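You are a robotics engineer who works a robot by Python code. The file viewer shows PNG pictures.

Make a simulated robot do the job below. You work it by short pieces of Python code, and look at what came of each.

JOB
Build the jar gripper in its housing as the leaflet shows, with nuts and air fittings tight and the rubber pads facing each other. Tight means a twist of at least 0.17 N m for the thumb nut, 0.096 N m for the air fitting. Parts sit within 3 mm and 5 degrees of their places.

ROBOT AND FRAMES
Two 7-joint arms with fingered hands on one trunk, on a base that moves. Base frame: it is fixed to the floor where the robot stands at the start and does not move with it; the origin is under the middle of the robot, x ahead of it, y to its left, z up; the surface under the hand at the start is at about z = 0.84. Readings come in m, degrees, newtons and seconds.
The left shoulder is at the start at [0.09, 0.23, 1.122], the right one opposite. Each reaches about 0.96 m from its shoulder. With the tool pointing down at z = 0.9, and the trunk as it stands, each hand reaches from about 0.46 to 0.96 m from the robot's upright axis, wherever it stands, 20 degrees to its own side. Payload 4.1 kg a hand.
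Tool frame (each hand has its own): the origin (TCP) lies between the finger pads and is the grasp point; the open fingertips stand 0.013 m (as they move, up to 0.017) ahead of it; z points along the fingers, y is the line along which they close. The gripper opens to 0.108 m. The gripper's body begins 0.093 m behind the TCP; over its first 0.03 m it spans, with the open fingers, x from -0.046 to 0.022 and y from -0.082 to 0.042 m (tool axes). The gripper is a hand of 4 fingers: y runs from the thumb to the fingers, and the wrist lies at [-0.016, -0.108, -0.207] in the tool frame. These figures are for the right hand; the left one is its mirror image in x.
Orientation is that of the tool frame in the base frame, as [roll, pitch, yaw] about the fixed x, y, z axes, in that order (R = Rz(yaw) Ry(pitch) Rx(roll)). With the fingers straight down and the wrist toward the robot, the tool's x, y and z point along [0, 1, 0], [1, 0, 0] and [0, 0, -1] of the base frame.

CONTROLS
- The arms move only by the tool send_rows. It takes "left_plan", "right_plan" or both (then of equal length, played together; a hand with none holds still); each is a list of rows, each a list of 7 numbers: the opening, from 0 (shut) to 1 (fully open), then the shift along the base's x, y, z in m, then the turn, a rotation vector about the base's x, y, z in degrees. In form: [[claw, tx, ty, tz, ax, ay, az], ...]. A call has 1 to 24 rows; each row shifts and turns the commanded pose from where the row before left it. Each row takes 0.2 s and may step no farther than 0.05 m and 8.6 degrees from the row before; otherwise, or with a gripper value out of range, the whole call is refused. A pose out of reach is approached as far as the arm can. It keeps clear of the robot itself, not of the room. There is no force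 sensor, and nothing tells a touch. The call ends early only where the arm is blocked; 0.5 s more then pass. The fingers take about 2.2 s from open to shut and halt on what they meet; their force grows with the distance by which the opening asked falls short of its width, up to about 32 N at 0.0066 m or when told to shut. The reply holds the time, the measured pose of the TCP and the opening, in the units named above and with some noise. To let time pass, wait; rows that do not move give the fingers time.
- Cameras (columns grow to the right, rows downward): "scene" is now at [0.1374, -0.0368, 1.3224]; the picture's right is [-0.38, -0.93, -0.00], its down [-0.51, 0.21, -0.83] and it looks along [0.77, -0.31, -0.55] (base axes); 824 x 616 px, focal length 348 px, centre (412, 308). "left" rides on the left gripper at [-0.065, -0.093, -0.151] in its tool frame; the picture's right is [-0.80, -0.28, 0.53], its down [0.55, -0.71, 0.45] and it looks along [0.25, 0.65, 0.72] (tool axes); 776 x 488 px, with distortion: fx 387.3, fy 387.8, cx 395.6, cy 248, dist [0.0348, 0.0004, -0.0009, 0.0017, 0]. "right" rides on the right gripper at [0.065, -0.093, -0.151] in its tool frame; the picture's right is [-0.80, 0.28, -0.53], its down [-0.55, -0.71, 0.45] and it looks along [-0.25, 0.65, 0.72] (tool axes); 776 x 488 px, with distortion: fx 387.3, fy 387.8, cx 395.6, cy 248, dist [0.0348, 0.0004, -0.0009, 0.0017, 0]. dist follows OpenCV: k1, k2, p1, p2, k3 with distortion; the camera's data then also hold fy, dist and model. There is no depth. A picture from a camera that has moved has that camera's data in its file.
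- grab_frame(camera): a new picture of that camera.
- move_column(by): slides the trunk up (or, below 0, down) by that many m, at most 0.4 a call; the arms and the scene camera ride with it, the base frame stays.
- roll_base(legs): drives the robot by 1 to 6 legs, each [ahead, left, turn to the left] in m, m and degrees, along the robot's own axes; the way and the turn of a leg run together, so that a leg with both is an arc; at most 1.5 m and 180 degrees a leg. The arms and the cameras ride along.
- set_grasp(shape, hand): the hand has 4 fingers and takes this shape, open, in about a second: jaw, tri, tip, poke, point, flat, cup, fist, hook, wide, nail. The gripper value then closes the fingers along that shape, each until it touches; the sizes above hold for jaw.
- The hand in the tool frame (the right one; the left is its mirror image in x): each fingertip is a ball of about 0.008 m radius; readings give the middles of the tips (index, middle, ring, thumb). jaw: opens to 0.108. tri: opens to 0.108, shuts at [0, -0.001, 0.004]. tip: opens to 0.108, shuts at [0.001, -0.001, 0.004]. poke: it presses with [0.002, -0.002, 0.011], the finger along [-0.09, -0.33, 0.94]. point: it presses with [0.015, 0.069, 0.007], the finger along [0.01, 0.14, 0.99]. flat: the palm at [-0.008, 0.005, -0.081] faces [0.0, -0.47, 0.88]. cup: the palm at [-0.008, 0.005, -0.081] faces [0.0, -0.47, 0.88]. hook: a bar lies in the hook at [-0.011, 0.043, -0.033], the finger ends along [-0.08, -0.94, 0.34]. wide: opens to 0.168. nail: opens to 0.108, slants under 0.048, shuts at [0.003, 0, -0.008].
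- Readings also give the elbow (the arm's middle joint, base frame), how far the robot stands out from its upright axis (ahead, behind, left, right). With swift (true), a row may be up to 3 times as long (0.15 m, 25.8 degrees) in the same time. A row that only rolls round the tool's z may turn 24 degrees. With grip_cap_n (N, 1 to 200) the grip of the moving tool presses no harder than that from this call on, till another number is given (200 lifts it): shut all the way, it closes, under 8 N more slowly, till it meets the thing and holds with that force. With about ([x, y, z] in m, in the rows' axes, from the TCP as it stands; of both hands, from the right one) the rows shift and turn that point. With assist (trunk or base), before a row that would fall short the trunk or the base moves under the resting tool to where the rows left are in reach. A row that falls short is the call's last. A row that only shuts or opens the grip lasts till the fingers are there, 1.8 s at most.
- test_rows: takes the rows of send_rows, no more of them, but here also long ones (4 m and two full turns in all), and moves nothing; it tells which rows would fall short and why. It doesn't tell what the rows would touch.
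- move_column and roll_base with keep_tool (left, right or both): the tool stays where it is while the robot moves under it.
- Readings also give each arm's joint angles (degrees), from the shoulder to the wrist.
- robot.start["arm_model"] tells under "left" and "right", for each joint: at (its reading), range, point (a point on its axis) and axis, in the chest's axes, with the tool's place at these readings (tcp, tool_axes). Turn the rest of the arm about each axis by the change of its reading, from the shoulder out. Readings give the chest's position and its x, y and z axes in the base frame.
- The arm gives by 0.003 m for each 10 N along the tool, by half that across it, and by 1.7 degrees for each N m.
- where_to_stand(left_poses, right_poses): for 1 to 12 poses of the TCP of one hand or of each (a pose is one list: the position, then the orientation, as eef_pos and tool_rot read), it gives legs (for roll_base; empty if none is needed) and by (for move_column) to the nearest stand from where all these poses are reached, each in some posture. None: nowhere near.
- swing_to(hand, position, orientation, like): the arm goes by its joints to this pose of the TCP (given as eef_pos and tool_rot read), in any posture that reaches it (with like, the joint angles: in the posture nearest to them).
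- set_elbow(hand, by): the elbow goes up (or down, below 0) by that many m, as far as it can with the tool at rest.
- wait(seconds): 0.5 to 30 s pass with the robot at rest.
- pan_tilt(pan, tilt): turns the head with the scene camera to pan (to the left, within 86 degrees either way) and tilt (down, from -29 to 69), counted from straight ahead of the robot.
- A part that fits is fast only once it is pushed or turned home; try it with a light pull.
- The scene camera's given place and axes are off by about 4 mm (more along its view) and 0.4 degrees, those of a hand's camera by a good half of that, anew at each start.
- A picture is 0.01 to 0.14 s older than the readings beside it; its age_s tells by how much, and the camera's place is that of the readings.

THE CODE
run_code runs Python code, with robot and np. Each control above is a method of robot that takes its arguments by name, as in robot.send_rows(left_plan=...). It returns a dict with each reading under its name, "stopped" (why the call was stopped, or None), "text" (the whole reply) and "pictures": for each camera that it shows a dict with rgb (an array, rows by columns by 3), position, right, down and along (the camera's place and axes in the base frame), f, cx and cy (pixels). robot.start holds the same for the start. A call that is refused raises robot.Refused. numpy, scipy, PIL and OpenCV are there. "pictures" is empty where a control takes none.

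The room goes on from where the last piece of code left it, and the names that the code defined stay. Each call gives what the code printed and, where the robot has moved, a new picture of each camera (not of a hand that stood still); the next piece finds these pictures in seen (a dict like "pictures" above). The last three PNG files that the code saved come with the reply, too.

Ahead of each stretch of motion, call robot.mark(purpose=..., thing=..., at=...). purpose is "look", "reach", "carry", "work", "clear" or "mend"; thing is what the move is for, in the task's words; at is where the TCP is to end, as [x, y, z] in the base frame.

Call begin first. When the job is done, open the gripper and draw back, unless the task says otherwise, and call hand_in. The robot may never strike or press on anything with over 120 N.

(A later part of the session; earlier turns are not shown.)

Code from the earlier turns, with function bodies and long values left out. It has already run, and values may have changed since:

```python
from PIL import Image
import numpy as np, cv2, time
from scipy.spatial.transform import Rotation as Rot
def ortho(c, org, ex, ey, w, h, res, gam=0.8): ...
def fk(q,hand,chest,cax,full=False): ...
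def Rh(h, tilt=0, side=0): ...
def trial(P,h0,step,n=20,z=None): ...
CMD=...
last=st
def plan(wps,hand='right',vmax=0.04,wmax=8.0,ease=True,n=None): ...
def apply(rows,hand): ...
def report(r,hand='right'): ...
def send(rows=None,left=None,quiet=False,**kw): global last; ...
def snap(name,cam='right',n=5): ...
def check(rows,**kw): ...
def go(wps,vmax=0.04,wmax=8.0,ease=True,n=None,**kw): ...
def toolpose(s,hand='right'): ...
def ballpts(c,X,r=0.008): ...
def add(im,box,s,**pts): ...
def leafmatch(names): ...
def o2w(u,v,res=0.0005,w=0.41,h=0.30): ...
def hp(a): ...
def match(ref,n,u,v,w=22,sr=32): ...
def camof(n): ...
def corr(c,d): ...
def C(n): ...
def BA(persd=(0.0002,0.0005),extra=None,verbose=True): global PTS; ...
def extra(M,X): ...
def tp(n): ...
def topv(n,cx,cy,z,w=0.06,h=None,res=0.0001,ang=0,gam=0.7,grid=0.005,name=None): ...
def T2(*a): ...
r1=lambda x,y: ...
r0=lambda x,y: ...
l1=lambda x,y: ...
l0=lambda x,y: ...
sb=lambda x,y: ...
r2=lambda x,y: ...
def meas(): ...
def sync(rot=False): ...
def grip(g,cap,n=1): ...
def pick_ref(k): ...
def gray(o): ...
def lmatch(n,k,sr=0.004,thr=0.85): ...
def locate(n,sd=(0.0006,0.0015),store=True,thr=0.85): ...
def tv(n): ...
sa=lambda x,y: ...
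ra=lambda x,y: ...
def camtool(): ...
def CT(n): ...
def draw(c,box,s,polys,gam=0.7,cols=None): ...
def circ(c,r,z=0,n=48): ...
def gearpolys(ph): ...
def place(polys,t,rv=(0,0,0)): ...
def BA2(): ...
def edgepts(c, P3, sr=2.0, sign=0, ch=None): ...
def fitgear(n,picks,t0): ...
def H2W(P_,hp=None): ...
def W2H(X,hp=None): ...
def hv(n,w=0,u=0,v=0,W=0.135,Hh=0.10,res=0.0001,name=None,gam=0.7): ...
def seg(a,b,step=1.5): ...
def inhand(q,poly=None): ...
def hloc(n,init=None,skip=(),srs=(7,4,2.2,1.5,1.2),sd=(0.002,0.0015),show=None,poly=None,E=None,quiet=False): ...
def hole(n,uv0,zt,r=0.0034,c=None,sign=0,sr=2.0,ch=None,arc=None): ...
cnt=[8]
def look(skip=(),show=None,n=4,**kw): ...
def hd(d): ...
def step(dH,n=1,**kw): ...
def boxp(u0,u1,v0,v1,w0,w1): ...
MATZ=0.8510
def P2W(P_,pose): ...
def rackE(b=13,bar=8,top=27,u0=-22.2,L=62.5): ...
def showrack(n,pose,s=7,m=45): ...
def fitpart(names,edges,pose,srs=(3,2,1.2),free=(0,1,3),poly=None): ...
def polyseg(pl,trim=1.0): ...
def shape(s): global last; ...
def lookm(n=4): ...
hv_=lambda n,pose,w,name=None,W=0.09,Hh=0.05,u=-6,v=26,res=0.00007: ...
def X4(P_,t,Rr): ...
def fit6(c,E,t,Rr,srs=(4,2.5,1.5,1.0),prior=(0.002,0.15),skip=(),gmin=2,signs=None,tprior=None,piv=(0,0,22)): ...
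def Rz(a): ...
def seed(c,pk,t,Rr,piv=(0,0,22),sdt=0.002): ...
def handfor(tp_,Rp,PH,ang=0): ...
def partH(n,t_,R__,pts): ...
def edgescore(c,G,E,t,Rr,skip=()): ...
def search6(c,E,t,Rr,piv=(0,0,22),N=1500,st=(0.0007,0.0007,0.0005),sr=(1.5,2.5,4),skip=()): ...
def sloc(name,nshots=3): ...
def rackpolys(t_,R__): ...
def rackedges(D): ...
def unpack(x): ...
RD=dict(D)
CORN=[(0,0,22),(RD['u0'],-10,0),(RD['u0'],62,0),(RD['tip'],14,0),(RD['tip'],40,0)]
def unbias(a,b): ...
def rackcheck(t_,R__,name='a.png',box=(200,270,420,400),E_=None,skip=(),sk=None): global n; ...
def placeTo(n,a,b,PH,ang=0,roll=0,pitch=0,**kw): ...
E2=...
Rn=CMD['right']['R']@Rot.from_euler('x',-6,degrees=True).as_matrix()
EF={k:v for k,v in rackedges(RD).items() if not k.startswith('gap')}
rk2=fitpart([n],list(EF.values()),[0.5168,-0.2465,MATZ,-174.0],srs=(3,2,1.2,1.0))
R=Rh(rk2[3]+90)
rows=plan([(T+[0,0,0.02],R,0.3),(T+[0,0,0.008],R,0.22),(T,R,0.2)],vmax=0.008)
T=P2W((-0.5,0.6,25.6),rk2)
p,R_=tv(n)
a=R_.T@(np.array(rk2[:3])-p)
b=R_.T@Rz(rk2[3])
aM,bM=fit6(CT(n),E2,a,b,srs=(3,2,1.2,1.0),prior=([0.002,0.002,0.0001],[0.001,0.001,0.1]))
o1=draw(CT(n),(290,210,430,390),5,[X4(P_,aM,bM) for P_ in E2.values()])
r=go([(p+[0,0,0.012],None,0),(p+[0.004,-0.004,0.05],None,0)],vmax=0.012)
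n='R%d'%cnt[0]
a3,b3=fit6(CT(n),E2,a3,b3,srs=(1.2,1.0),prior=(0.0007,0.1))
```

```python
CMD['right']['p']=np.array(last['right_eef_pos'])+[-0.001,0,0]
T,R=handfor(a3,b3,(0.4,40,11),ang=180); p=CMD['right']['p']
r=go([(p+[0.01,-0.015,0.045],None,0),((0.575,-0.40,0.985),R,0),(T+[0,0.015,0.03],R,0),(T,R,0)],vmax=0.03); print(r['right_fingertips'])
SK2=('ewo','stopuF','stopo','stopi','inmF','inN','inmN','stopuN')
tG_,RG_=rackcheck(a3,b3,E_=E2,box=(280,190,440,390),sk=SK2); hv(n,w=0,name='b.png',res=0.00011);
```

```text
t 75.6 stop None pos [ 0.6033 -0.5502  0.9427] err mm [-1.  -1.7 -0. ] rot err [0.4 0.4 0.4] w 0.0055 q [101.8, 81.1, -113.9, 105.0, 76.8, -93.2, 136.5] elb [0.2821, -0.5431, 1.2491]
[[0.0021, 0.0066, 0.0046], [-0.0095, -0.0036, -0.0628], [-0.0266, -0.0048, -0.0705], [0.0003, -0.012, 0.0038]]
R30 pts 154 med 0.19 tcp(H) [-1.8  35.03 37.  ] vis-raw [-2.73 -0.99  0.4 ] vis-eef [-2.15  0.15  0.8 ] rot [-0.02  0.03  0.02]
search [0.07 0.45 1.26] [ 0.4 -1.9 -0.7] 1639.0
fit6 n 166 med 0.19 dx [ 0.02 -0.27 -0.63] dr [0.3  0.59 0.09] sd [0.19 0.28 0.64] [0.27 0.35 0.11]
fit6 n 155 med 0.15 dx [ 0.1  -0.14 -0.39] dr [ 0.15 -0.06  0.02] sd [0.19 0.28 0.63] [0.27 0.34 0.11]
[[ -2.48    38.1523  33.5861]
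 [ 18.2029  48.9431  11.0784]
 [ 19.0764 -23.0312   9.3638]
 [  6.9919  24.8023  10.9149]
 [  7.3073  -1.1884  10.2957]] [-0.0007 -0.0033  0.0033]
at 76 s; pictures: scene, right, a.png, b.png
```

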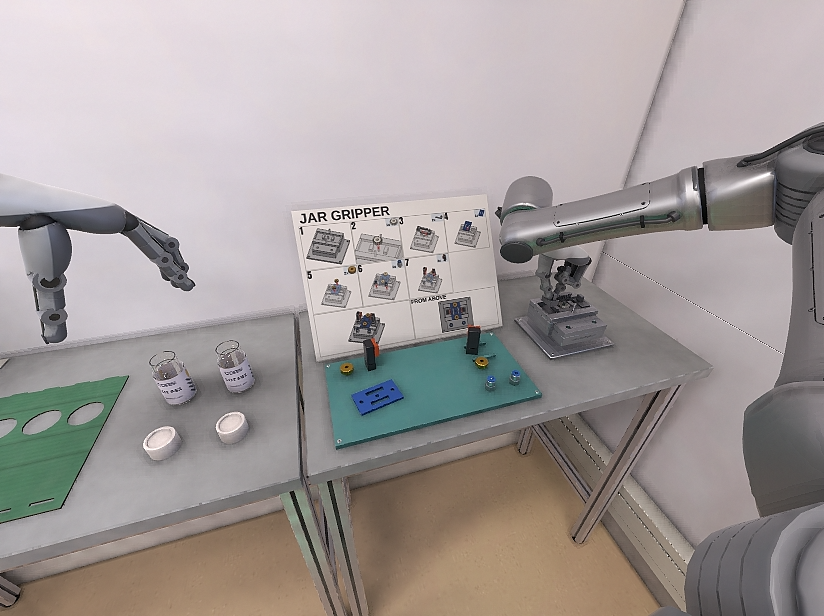

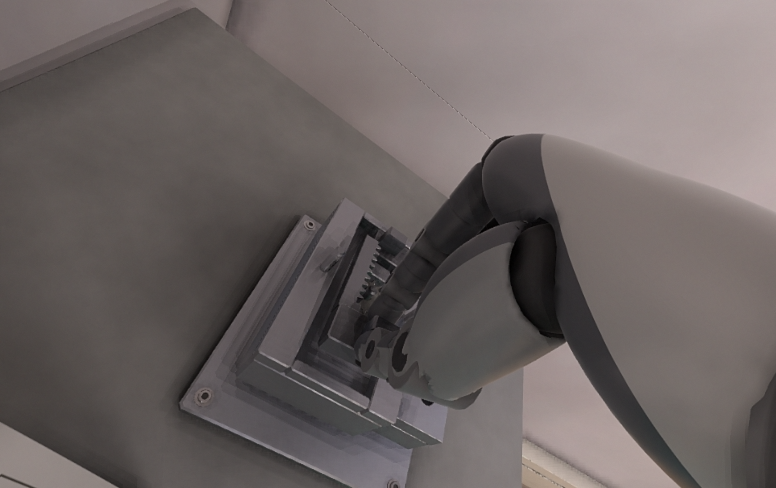

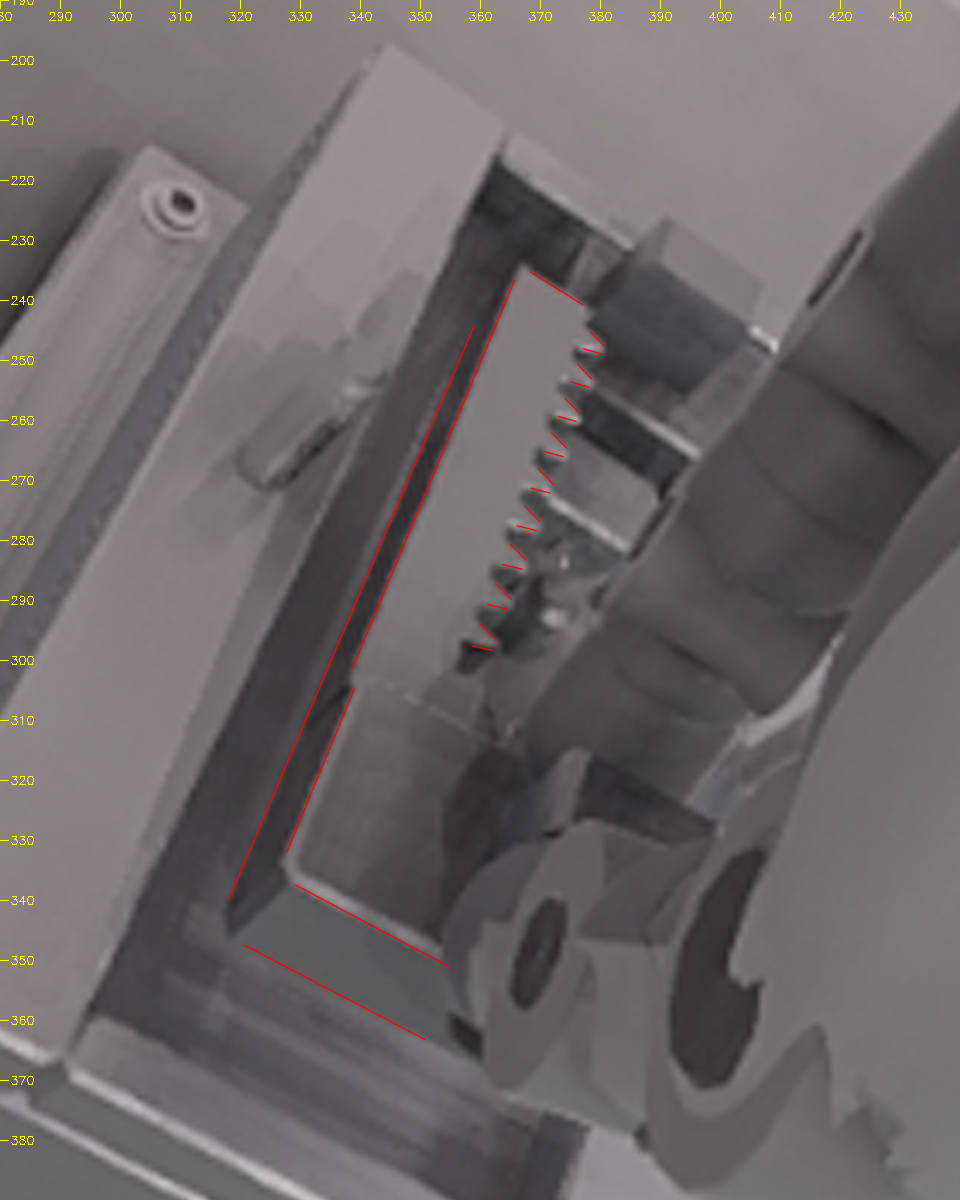

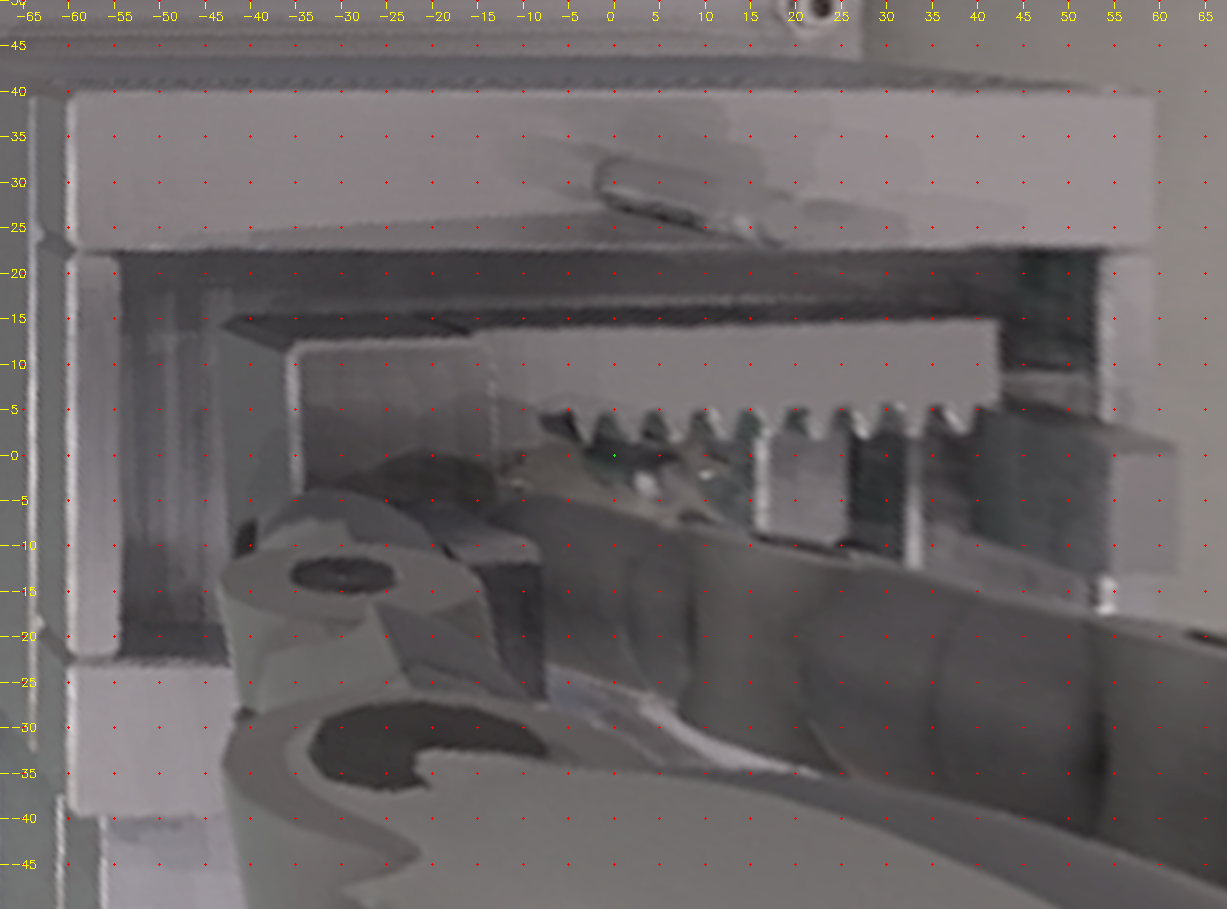

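```python
placeTo(n,tG_,RG_,(0.3,41.0,2.2),ang=180,vmax=0.004)
tG_,RG_=rackcheck(tG_,RG_,E_=E2,box=(280,190,440,390),sk=SK2); hv(n,w=0,u=12,v=12,W=0.1,Hh=0.04,res=0.00007,name='b.png');
```

```text
to [ 0.8185 37.9482 27.7084] [175.9632  -2.0096  -6.3872]
t 77.6 stop None pos [ 0.608  -0.5453  0.9335] err mm [ 4.   2.1 -0.7] rot err [-0.2  0.1  0.4] w 0.0055 q [100.6, 80.3, -114.1, 106.0, 74.7, -92.7, 140.1] elb [0.2886, -0.5386, 1.2424]
R31 pts 130 med 0.19 tcp(H) [ 2.49 39.87 28.07] vis-raw [-1.34 -1.82  0.03] vis-eef [-2.14 -0.31  1.07] rot [-0.02  0.02  0.01]
search [-0.04 -0.27 -0.05] [0.  0.5 0.3] 1682.0
fit6 n 162 med 0.19 dx [ 0.01  0.15 -0.06] dr [ 0.14 -0.48 -0.1 ] sd [0.2  0.31 0.69] [0.28 0.35 0.12]
fit6 n 145 med 0.18 dx [0.04 0.03 0.  ] dr [ 0.04 -0.14 -0.  ] sd [0.2  0.32 0.69] [0.29 0.36 0.12]
[[  1.9642  43.0229  24.6626]
 [ 23.5282  53.1688   2.688 ]
 [ 23.7324 -18.8304   2.411 ]
 [ 12.0859  29.1364   2.6027]
 [ 12.1597   3.1367   2.5026]] [-0.0007 -0.0034  0.0032]
at 78 s; pictures: scene, right, a.png, b.png
```

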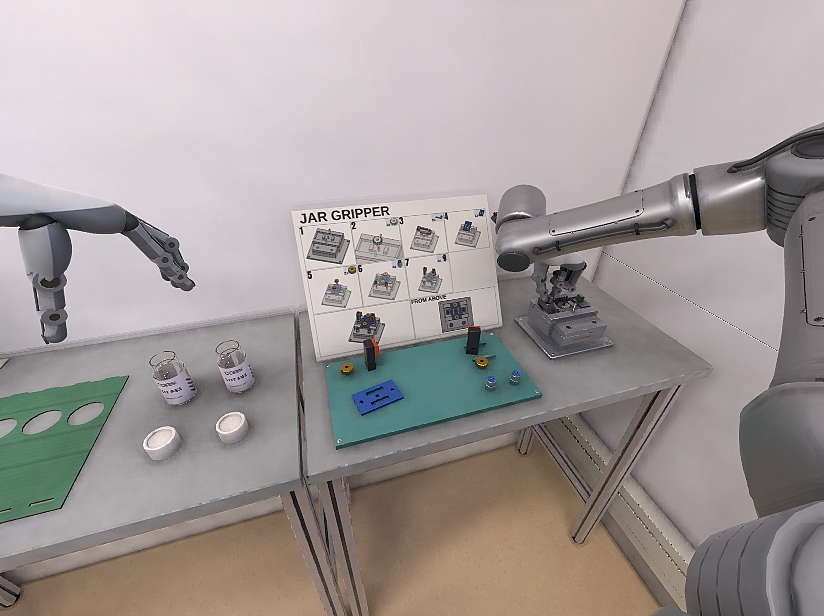

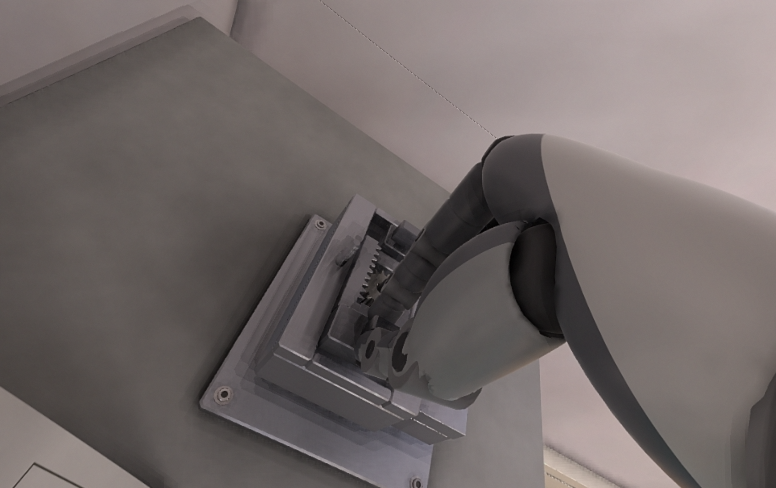

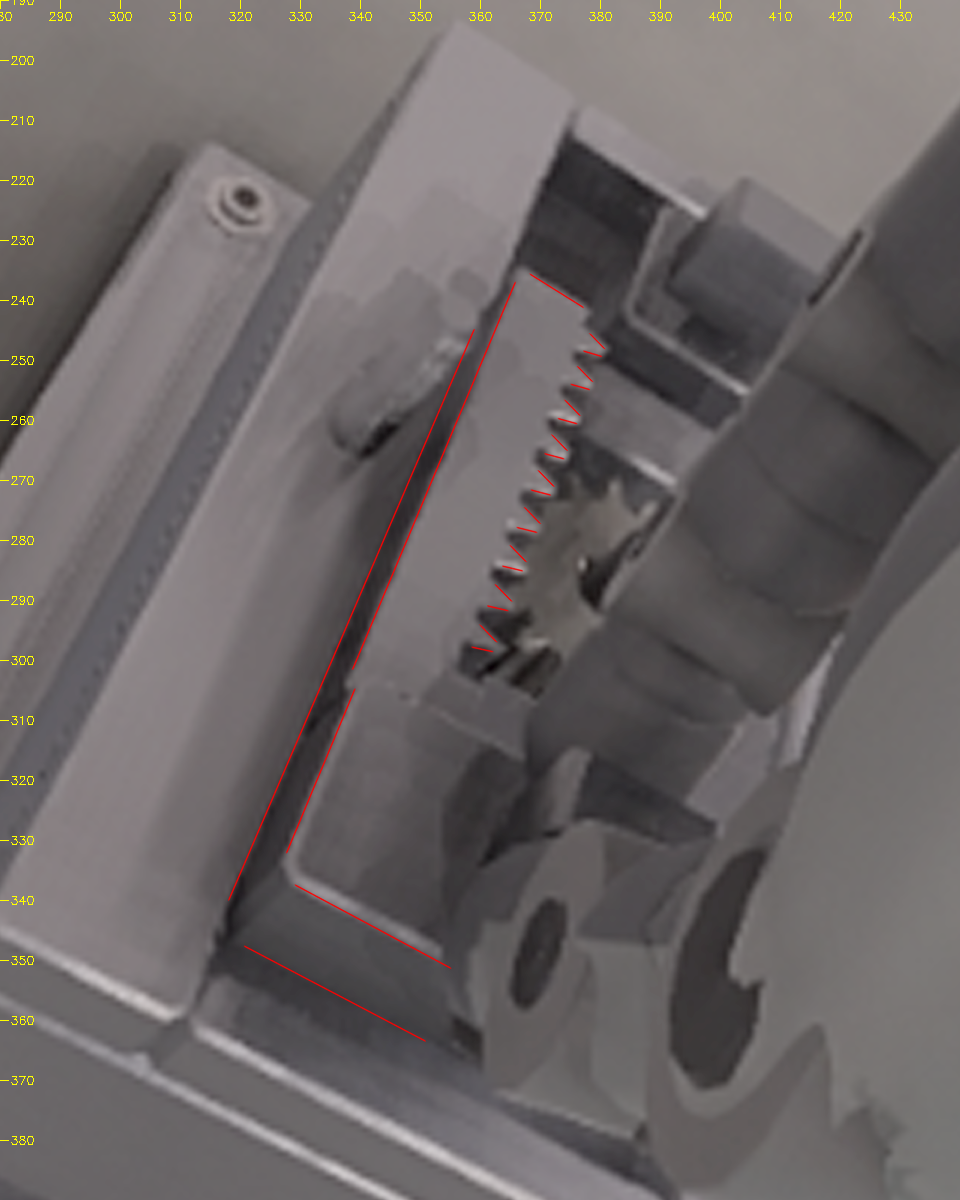

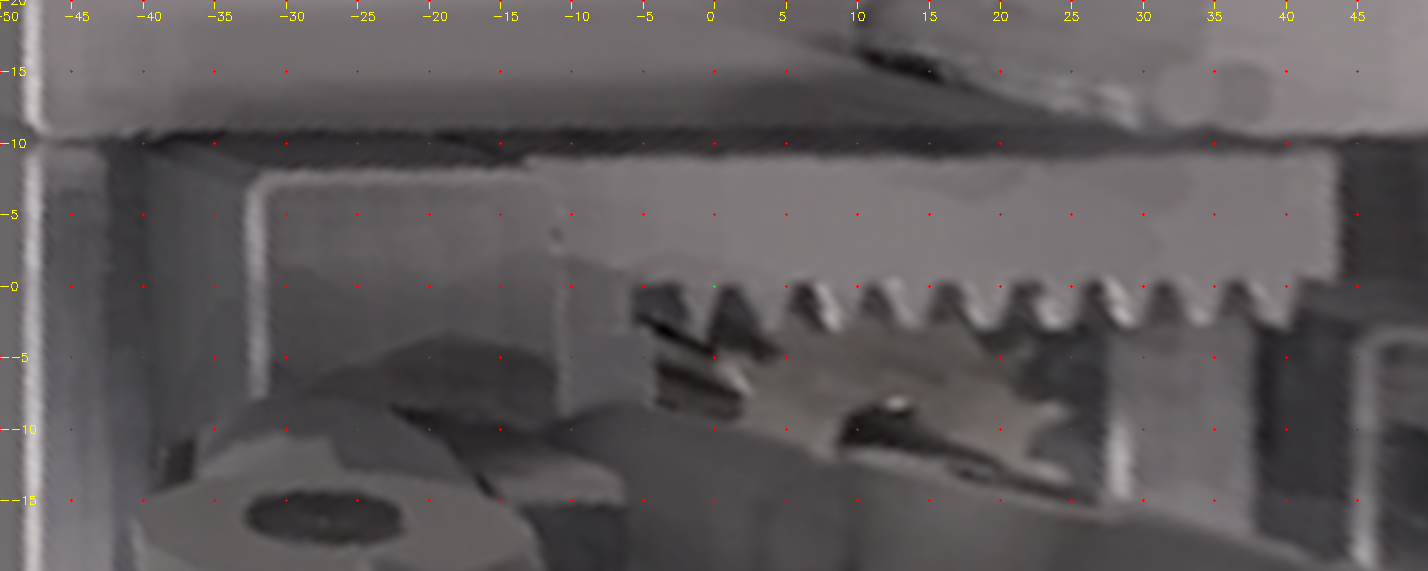

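```python
CMD['right']['p']=tv(n)[0]
step((-1.5,-1.8,-1.0),n=2)
tG_,RG_=rackcheck(tG_,RG_,E_=E2,box=(280,190,440,390),sk=SK2)
```

```text
t 78.5 stop None pos [ 0.6052 -0.5469  0.9326] err mm [ 1.   0.4 -1. ] rot err [-0.2  0.1  0.4] w 0.0055 q [100.6, 80.6, -114.1, 106.3, 74.5, -92.7, 140.2] elb [0.2873, -0.5434, 1.2458]
R32 pts 134 med 0.18 tcp(H) [ 0.37 37.73 26.96] vis-raw [-3.17 -0.98  0.23] vis-eef [-1.65 -0.66  0.86] rot [-0.02  0.02 -0.  ]
search [-0.29 -0.61  0.52] [0.  4.9 0.9] 1740.0
fit6 n 134 med 0.27 dx [-0.19 -0.3  -0.39] dr [0.72 2.8  0.49] sd [0.21 0.37 0.77] [0.32 0.42 0.15]
fit6 n 124 med 0.19 dx [ 0.07 -0.06 -0.43] dr [0.45 0.38 0.18] sd [0.21 0.38 0.78] [0.31 0.41 0.14]
[[ -0.5619  41.877   23.7699]
 [ 24.0962  51.9568   5.2984]
 [ 23.0799 -20.017    3.645 ]
 [ 12.3656  28.164    3.1119]
 [ 11.9986   2.1734   2.5148]] [-0.0011 -0.0043  0.0029]
at 79 s; pictures: scene, a.png
```

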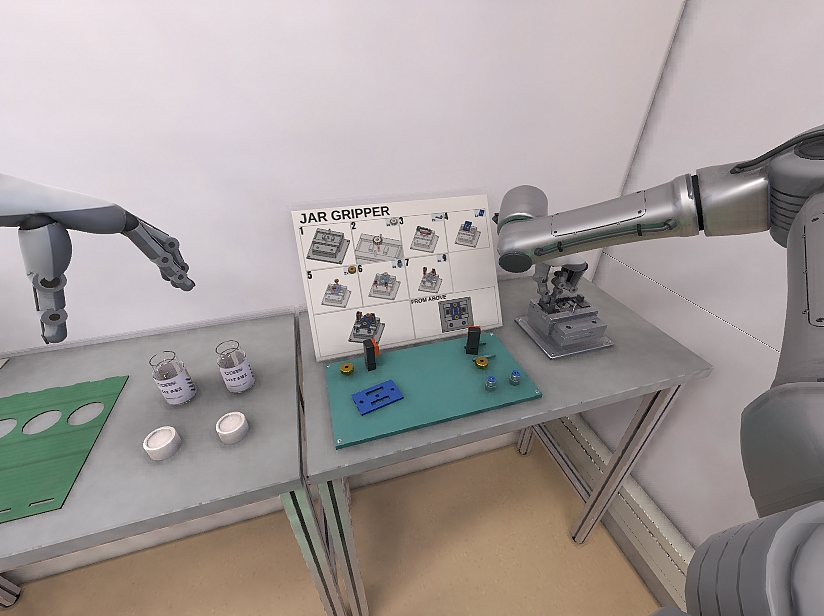

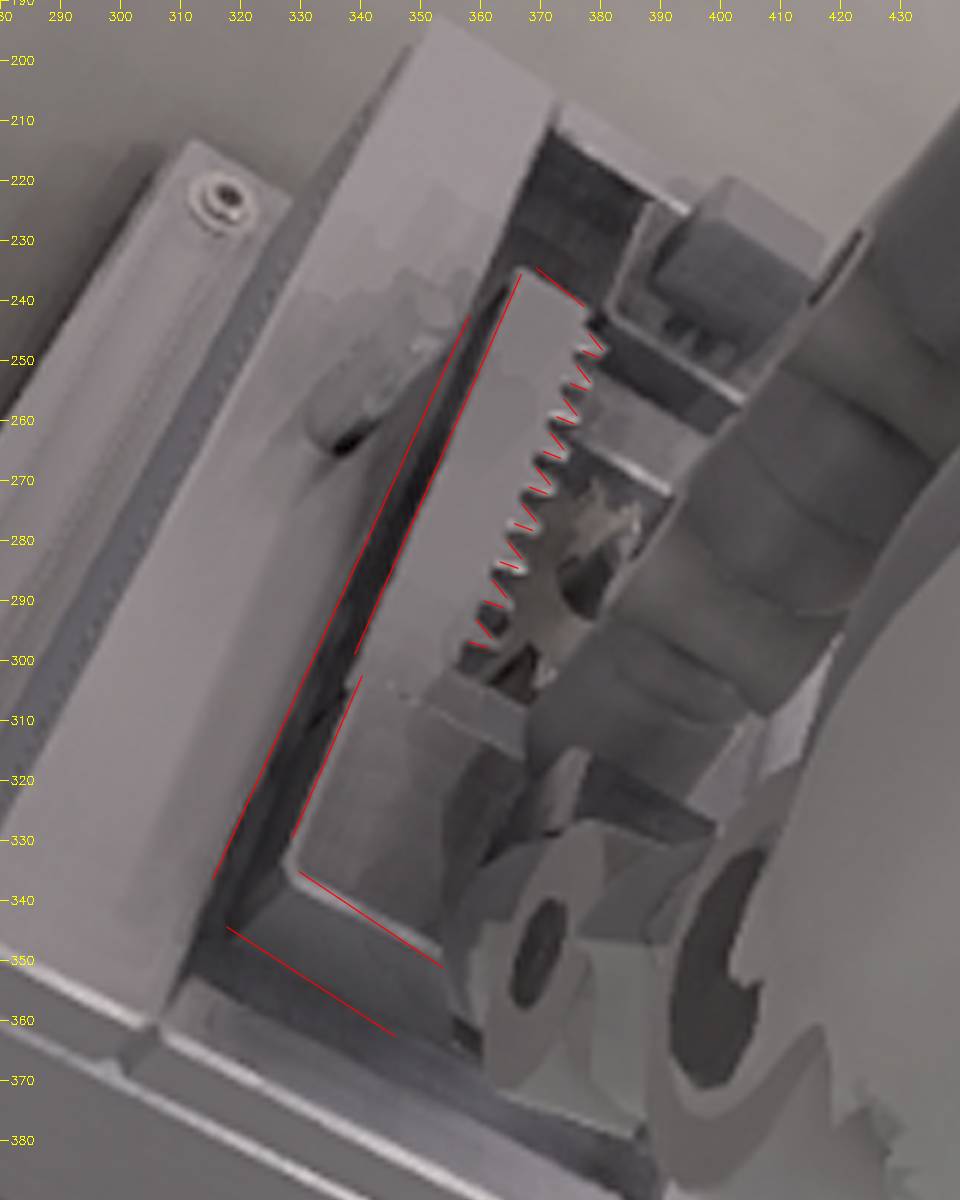

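```python
E2b={k:v for k,v in E2.items() if k!='backbot'}
aK,bK=fit6(CT('R31'),E2,a3,b3,srs=(3,2,1.2,1.0),prior=(0.0005,0.1)); print(partH(n,aK,bK,CORN))
CMD['right']['p']=tv(n)[0]
step((0.2,0,-4.5),n=3)
n=look(skip=SK2)
a,b=fit6(CT(n),E2b,aK,bK,srs=(2,1.2,1.0),prior=(0.0005,0.02)); print(partH(n,a,b,CORN))
Image.fromarray(draw(CT(n),(280,190,440,390),6,[X4(P_,aK,bK) for P_ in E2.values()])).save('a.png')
```

```text
fit6 n 163 med 0.21 dx [ 0.15 -0.1   0.11] dr [ 1.1  -1.3  -0.46] sd [0.14 0.2  0.41] [0.2  0.35 0.11]
[[ -0.1996  40.9081  23.566 ]
 [ 21.4235  51.0169   1.6325]
 [ 21.6157 -20.9827   1.4652]
 [  9.9772  26.9864   1.5538]
 [ 10.0466   0.9865   1.4933]]
t 79.6 stop None pos [ 0.6058 -0.5477  0.9278] err mm [ 2.1 -0.1 -1.2] rot err [-0.2  0.1  0.4] w 0.0056 q [100.0, 80.5, -114.2, 106.1, 74.2, -92.3, 140.3] elb [0.2891, -0.5402, 1.2423]
R33 pts 131 med 0.19 tcp(H) [ 0.9  37.02 22.6 ] vis-raw [-2.5  -1.26  0.98] vis-eef [-1.78 -0.61  1.3 ] rot [-0.02  0.04  0.02]
fit6 n 119 med 0.19 dx [ 0.08 -0.06  0.01] dr [-0.03 -0.12  0.06] sd [0.15 0.23 0.42] [0.2  0.73 0.17]
[[  0.4121  40.2685  19.1911]
 [ 21.9829  50.3613  -2.8011]
 [ 22.1276 -21.6383  -2.9628]
 [ 10.5208  26.3383  -2.8472]
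 [ 10.573    0.3384  -2.9055]]
at 80 s; pictures: scene, right, a.png
```

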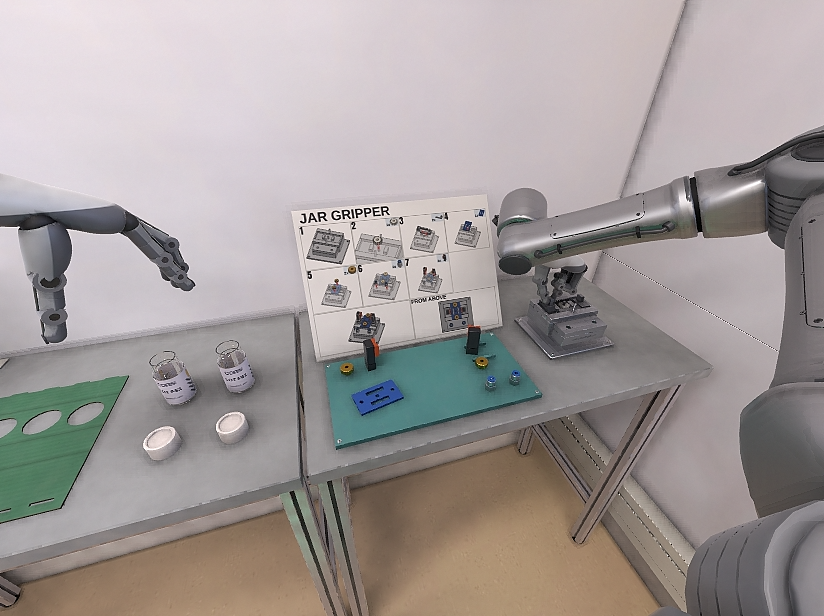

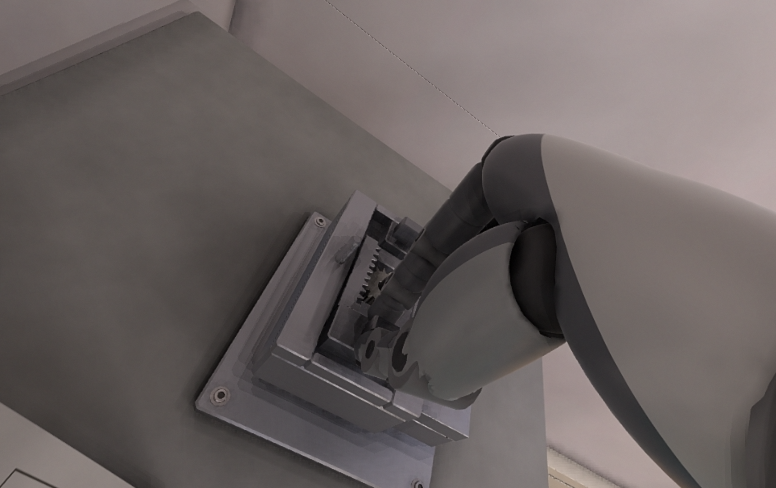

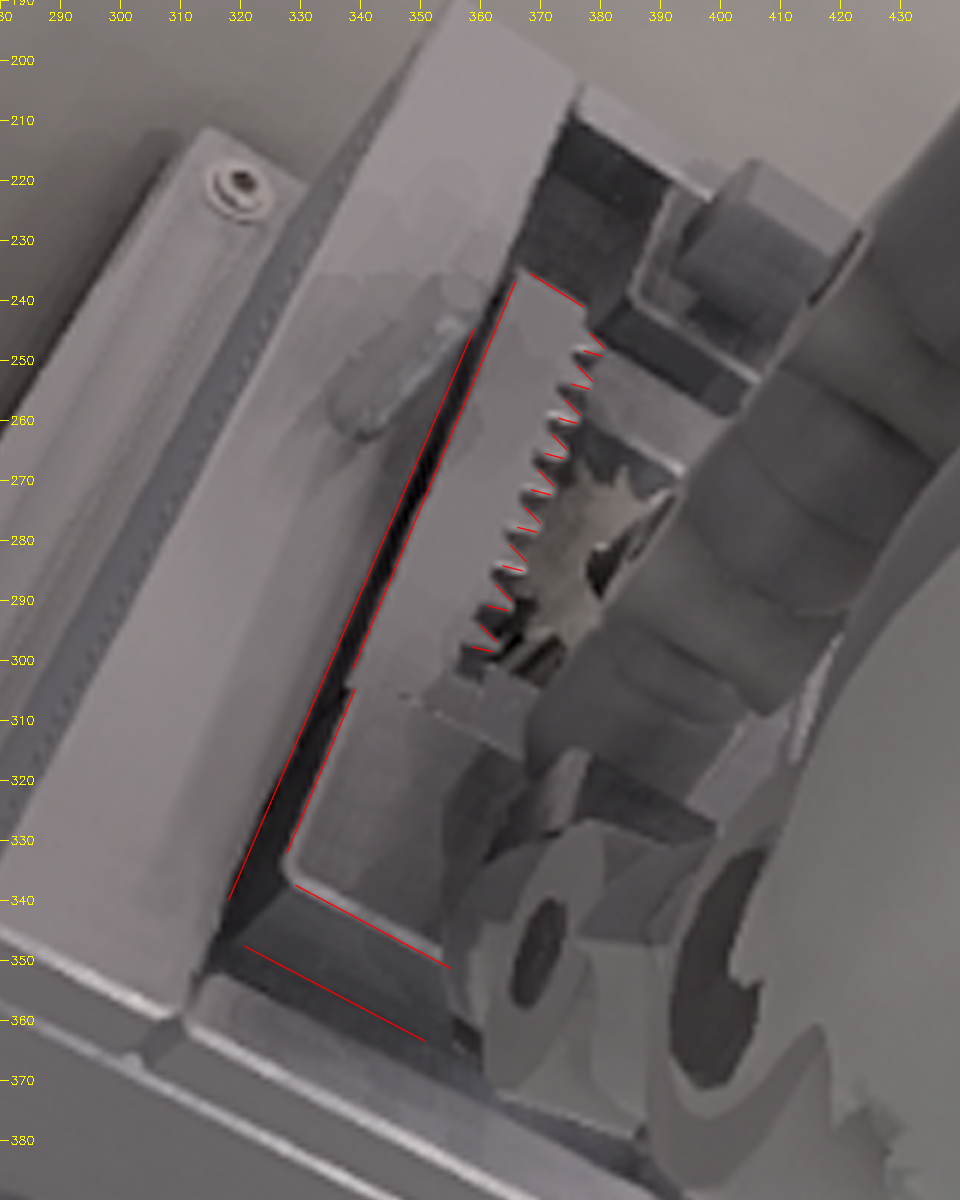

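```python
CMD['right']['p']=tv(n)[0]
step((-0.2,-0.3,-6.7),n=4)
n=look(skip=SK2)
a,b=fit6(CT(n),E2b,aK,bK,srs=(2,1.2,1.0),prior=(0.0005,0.02)); print(partH(n,a,b,CORN))
hv(n,w=0,u=5,v=12,W=0.1,Hh=0.055,res=0.00007,name='b.png');
```

```text
t 80.9 stop None pos [ 0.6051 -0.5485  0.9226] err mm [1.3 0.1 0.2] rot err [-0.2  0.1  0.4] w 0.0056 q [99.4, 80.5, -114.2, 106.4, 73.8, -91.9, 140.8] elb [0.2899, -0.5375, 1.2393]
R34 pts 128 med 0.1 tcp(H) [-0.25 36.64 17.03] vis-raw [-1.69  0.27 -0.37] vis-eef [-2.26 -0.08  0.93] rot [-0.02  0.01 -0.  ]
fit6 n 119 med 0.21 dx [ 0.25 -0.16 -0.19] dr [-0.27  0.9  -0.46] sd [0.15 0.2  0.41] [0.21 0.69 0.16]
[[ -0.5674  39.9955  13.8281]
 [ 21.2884  50.1977  -7.8298]
 [ 22.1108 -21.7974  -7.6697]
 [ 10.0545  26.0674  -7.9689]
 [ 10.3514   0.0692  -7.911 ]]
at 81 s; pictures: scene, right, b.png
```

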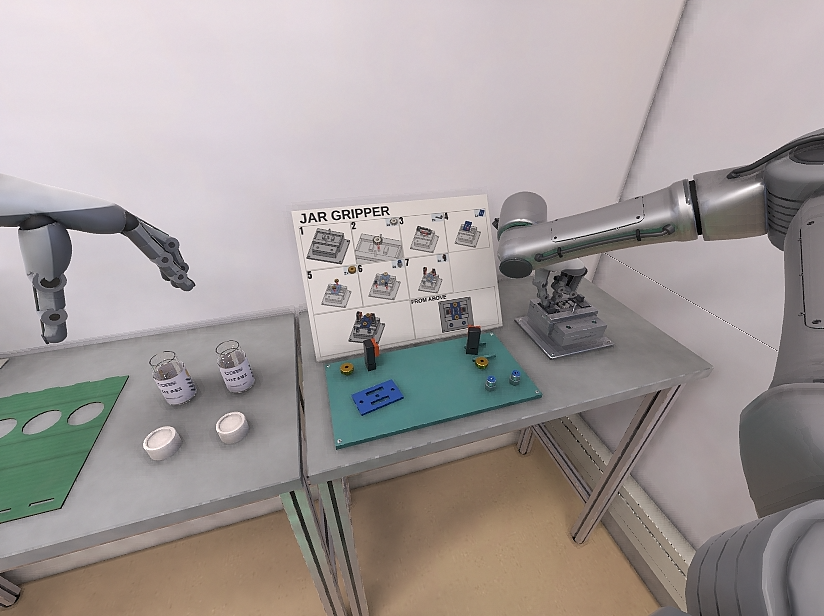

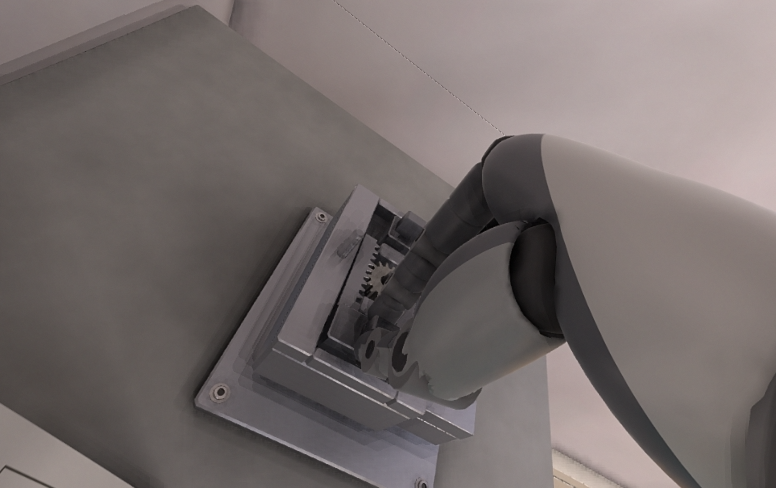

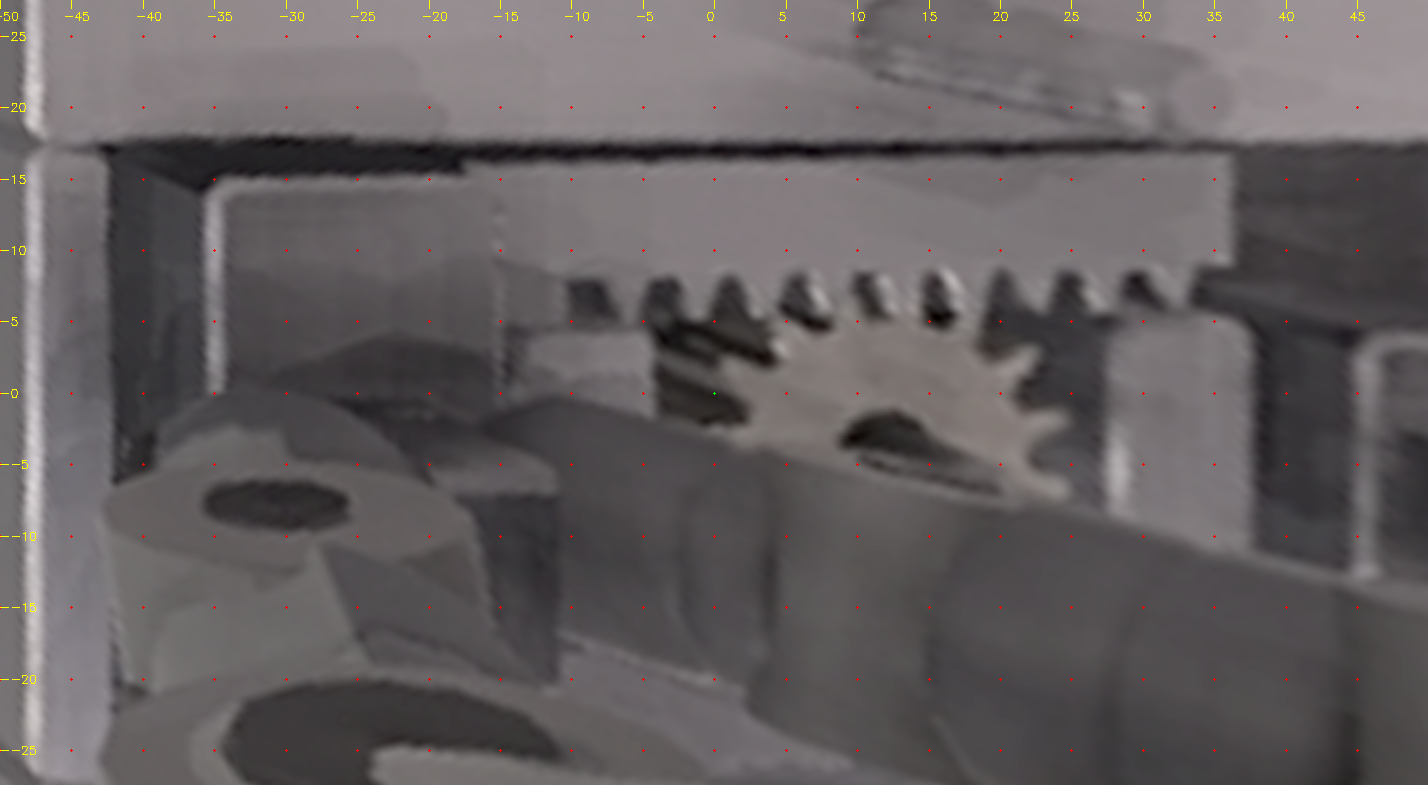

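```python
p,Rv=tv(n); CMD['right']['p']=p
r=send([[0,*hd((0.2,0.5,-1.3)),0,0,0],[0,0,0,0,0,0,0]],quiet=True)
robot.mark(purpose='clear',thing='second rack',at=H2W((0,10,65)).tolist())
send([[0.24,0,0,0,0,0,0]],quiet=True)
r=go([(H2W((0,38,42)),None,0.24),(H2W((-5,15,70)),Rh(-70),0.3)],vmax=0.02)
n=look(skip=('ewo','inm','in','port')); hv(n,w=0,name='b.png',res=0.0001);
```

```text
t 85.2 stop None pos [ 0.5993 -0.5683  0.9752] err mm [ 3.1  1.4 -1.3] rot err [-0.3  0.1  0.2] w 0.0324 q [102.6, 91.9, -110.3, 110.3, 68.2, -82.2, 110.0] elb [0.2198, -0.5741, 1.2412]
R35 pts 166 med 0.16 tcp(H) [-3.07 16.3  69.66] vis-raw [-1.17 -1.33  0.86] vis-eef [-1.09 -0.29  0.96] rot [-0.    0.01 -0.  ]
at 85 s; pictures: scene, right, b.png
```

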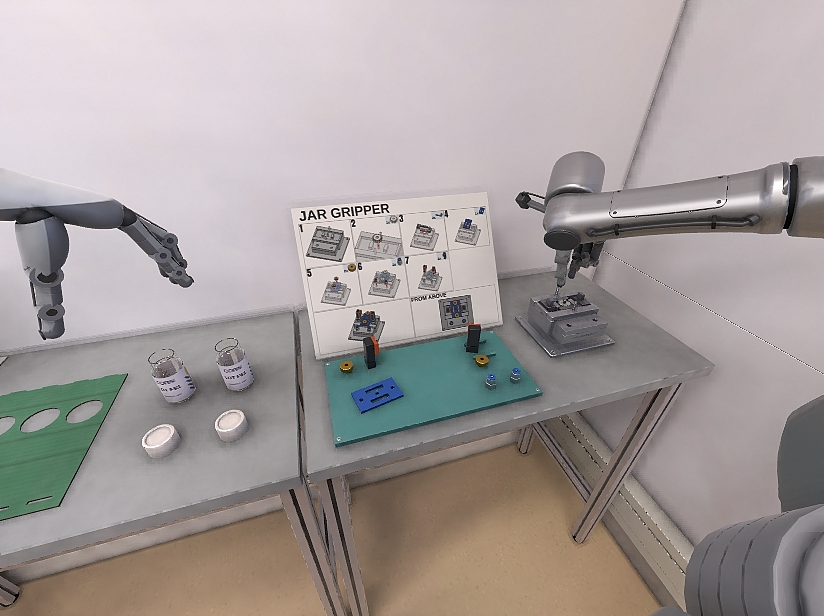

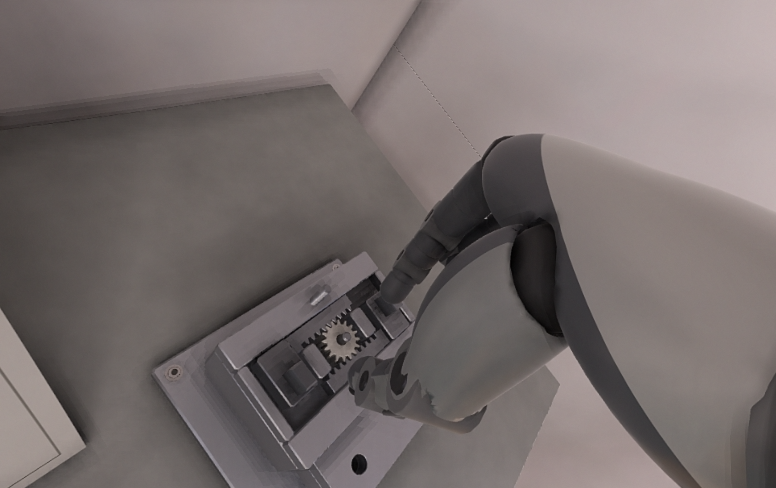

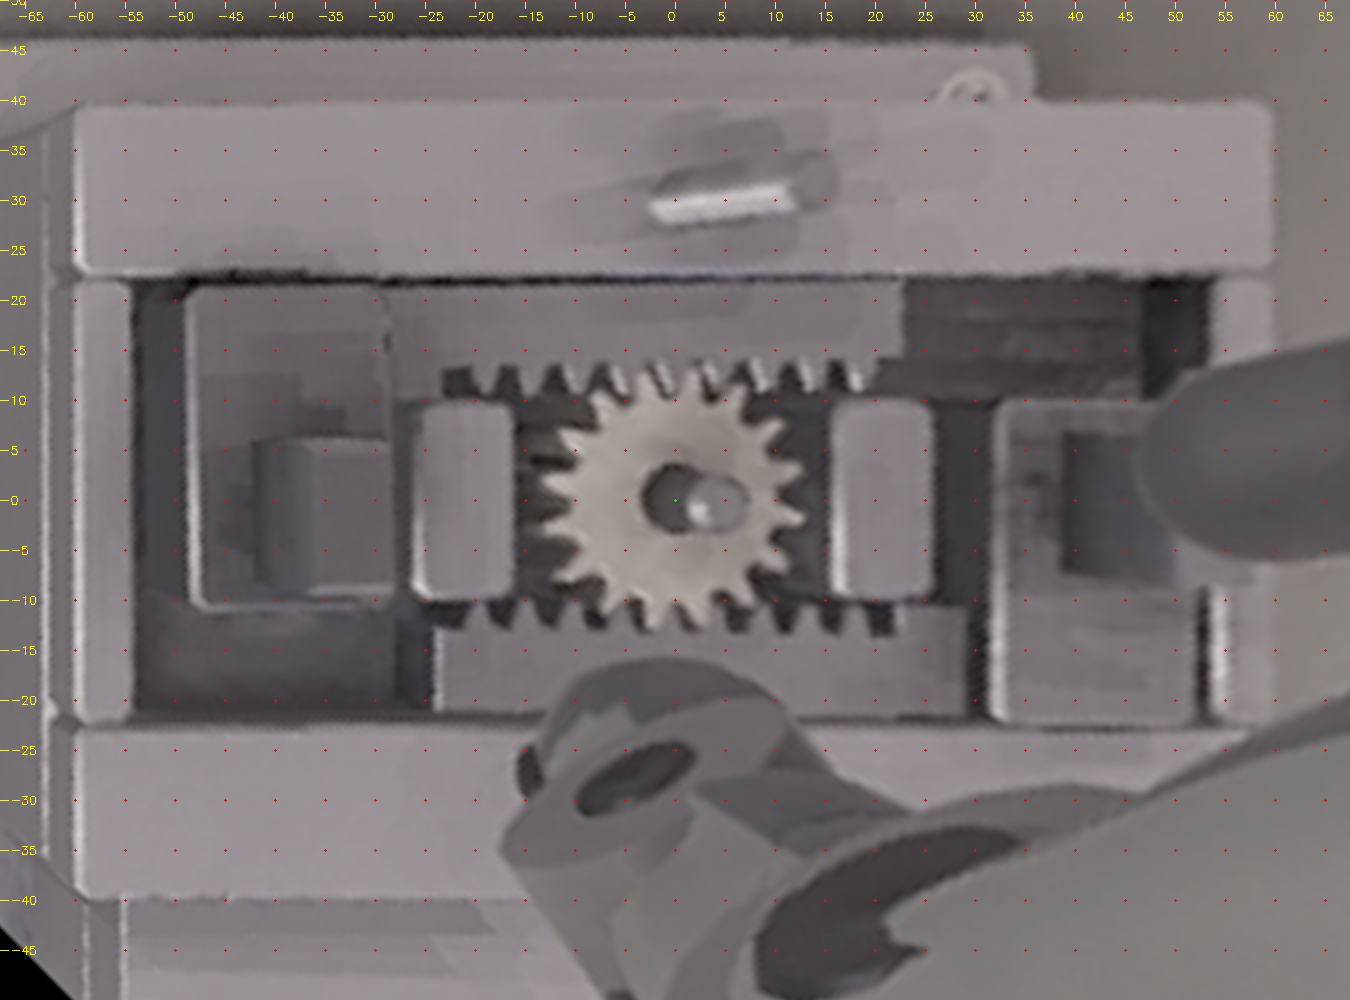

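```python
CD=dict(L=40.,W=24.,t=5.,hs=29.85,hr=3.7,cr=3.7,sl=16.,s0=8.5,s1=16.5)
def coveredges(D,bottom=False):
    t=D['t'];E={}
    for s,nm in((1,'p'),(-1,'m')):
        E['long'+nm]=np.c_[np.linspace(-37,37,30),np.full(30,s*D['W']),np.full(30,t)]
        E['end'+nm]=np.c_[np.full(20,s*D['L']),np.linspace(-21,21,20),np.full(20,t)]
        E['hole'+nm]=circ((s*D['hs'],0),D['hr'],t,16)
        E['slo'+nm]=np.c_[np.linspace(-13,13,12),np.full(12,s*D['s1']),np.full(12,t)]
        E['sli'+nm]=np.c_[np.linspace(-13,13,12),np.full(12,s*D['s0']),np.full(12,t)]
        for s2,n2 in((1,'p'),(-1,'m')): E['sle'+nm+n2]=np.c_[np.full(4,s2*D['sl']),s*np.linspace(10,15,4),np.full(4,t)]
    E['holec']=circ((0,0),D['cr'],t,16); return E
cov=[0.5455,-0.1368,MATZ,-83.1]
a=topv('R3',*P2W((0,0,5),cov),0.09,0.06,res=0.0001,ang=6.9); b=topv('R24',*P2W((0,0,5),cov),0.09,0.06,res=0.0001,ang=6.9)
c_=topv('R25',*P2W((0,0,5),cov),0.09,0.06,res=0.0001,ang=6.9); d=topv('L1',*P2W((0,0,5),cov),0.09,0.06,res=0.0001,ang=6.9)
Image.fromarray(np.vstack([np.hstack([a,b]),np.hstack([c_,d])])).save('a.png')
for nme in['R3','R24','R25','L1']: print(nme,W2H(C(nme)['position'],dict(x=cov[0],y=cov[1],z=MATZ,a=6.9)))
p=tv(n)[0]; CMD['right']['p']=p
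for h in (96.9,-83.1):
    rows=plan([((0.57,-0.40,0.985),Rh((h-70)/2),0.9),((0.5455,-0.1368,0.93),Rh(h),0.9),((0.5455,-0.1368,0.863),Rh(h),0.9)],vmax=0.06,wmax=12,ease=False)
    print(h,len(rows),robot.test_rows(right_plan=rows)['text'])
```

```text
R3 [-16.0025  10.3398 163.4234]
R24 [-21.6123  12.0056 211.4592]
R25 [-20.5478  11.5225 174.1398]
L1 [-73.9446 315.6341 419.5671]
96.9 16 every row is in reach
right fingertips at the last pose, as now bent (base frame): [[0.544, -0.113, 0.857], [0.556, -0.14, 0.912], [0.575, -0.142, 0.921], [0.552, -0.161, 0.858]]
-83.1 9 every row is in reach
right fingertips at the last pose, as now bent (base frame): [[0.55, -0.161, 0.857], [0.537, -0.134, 0.912], [0.519, -0.133, 0.921], [0.542, -0.114, 0.858]]
at 85 s; pictures: scene, a.png
```

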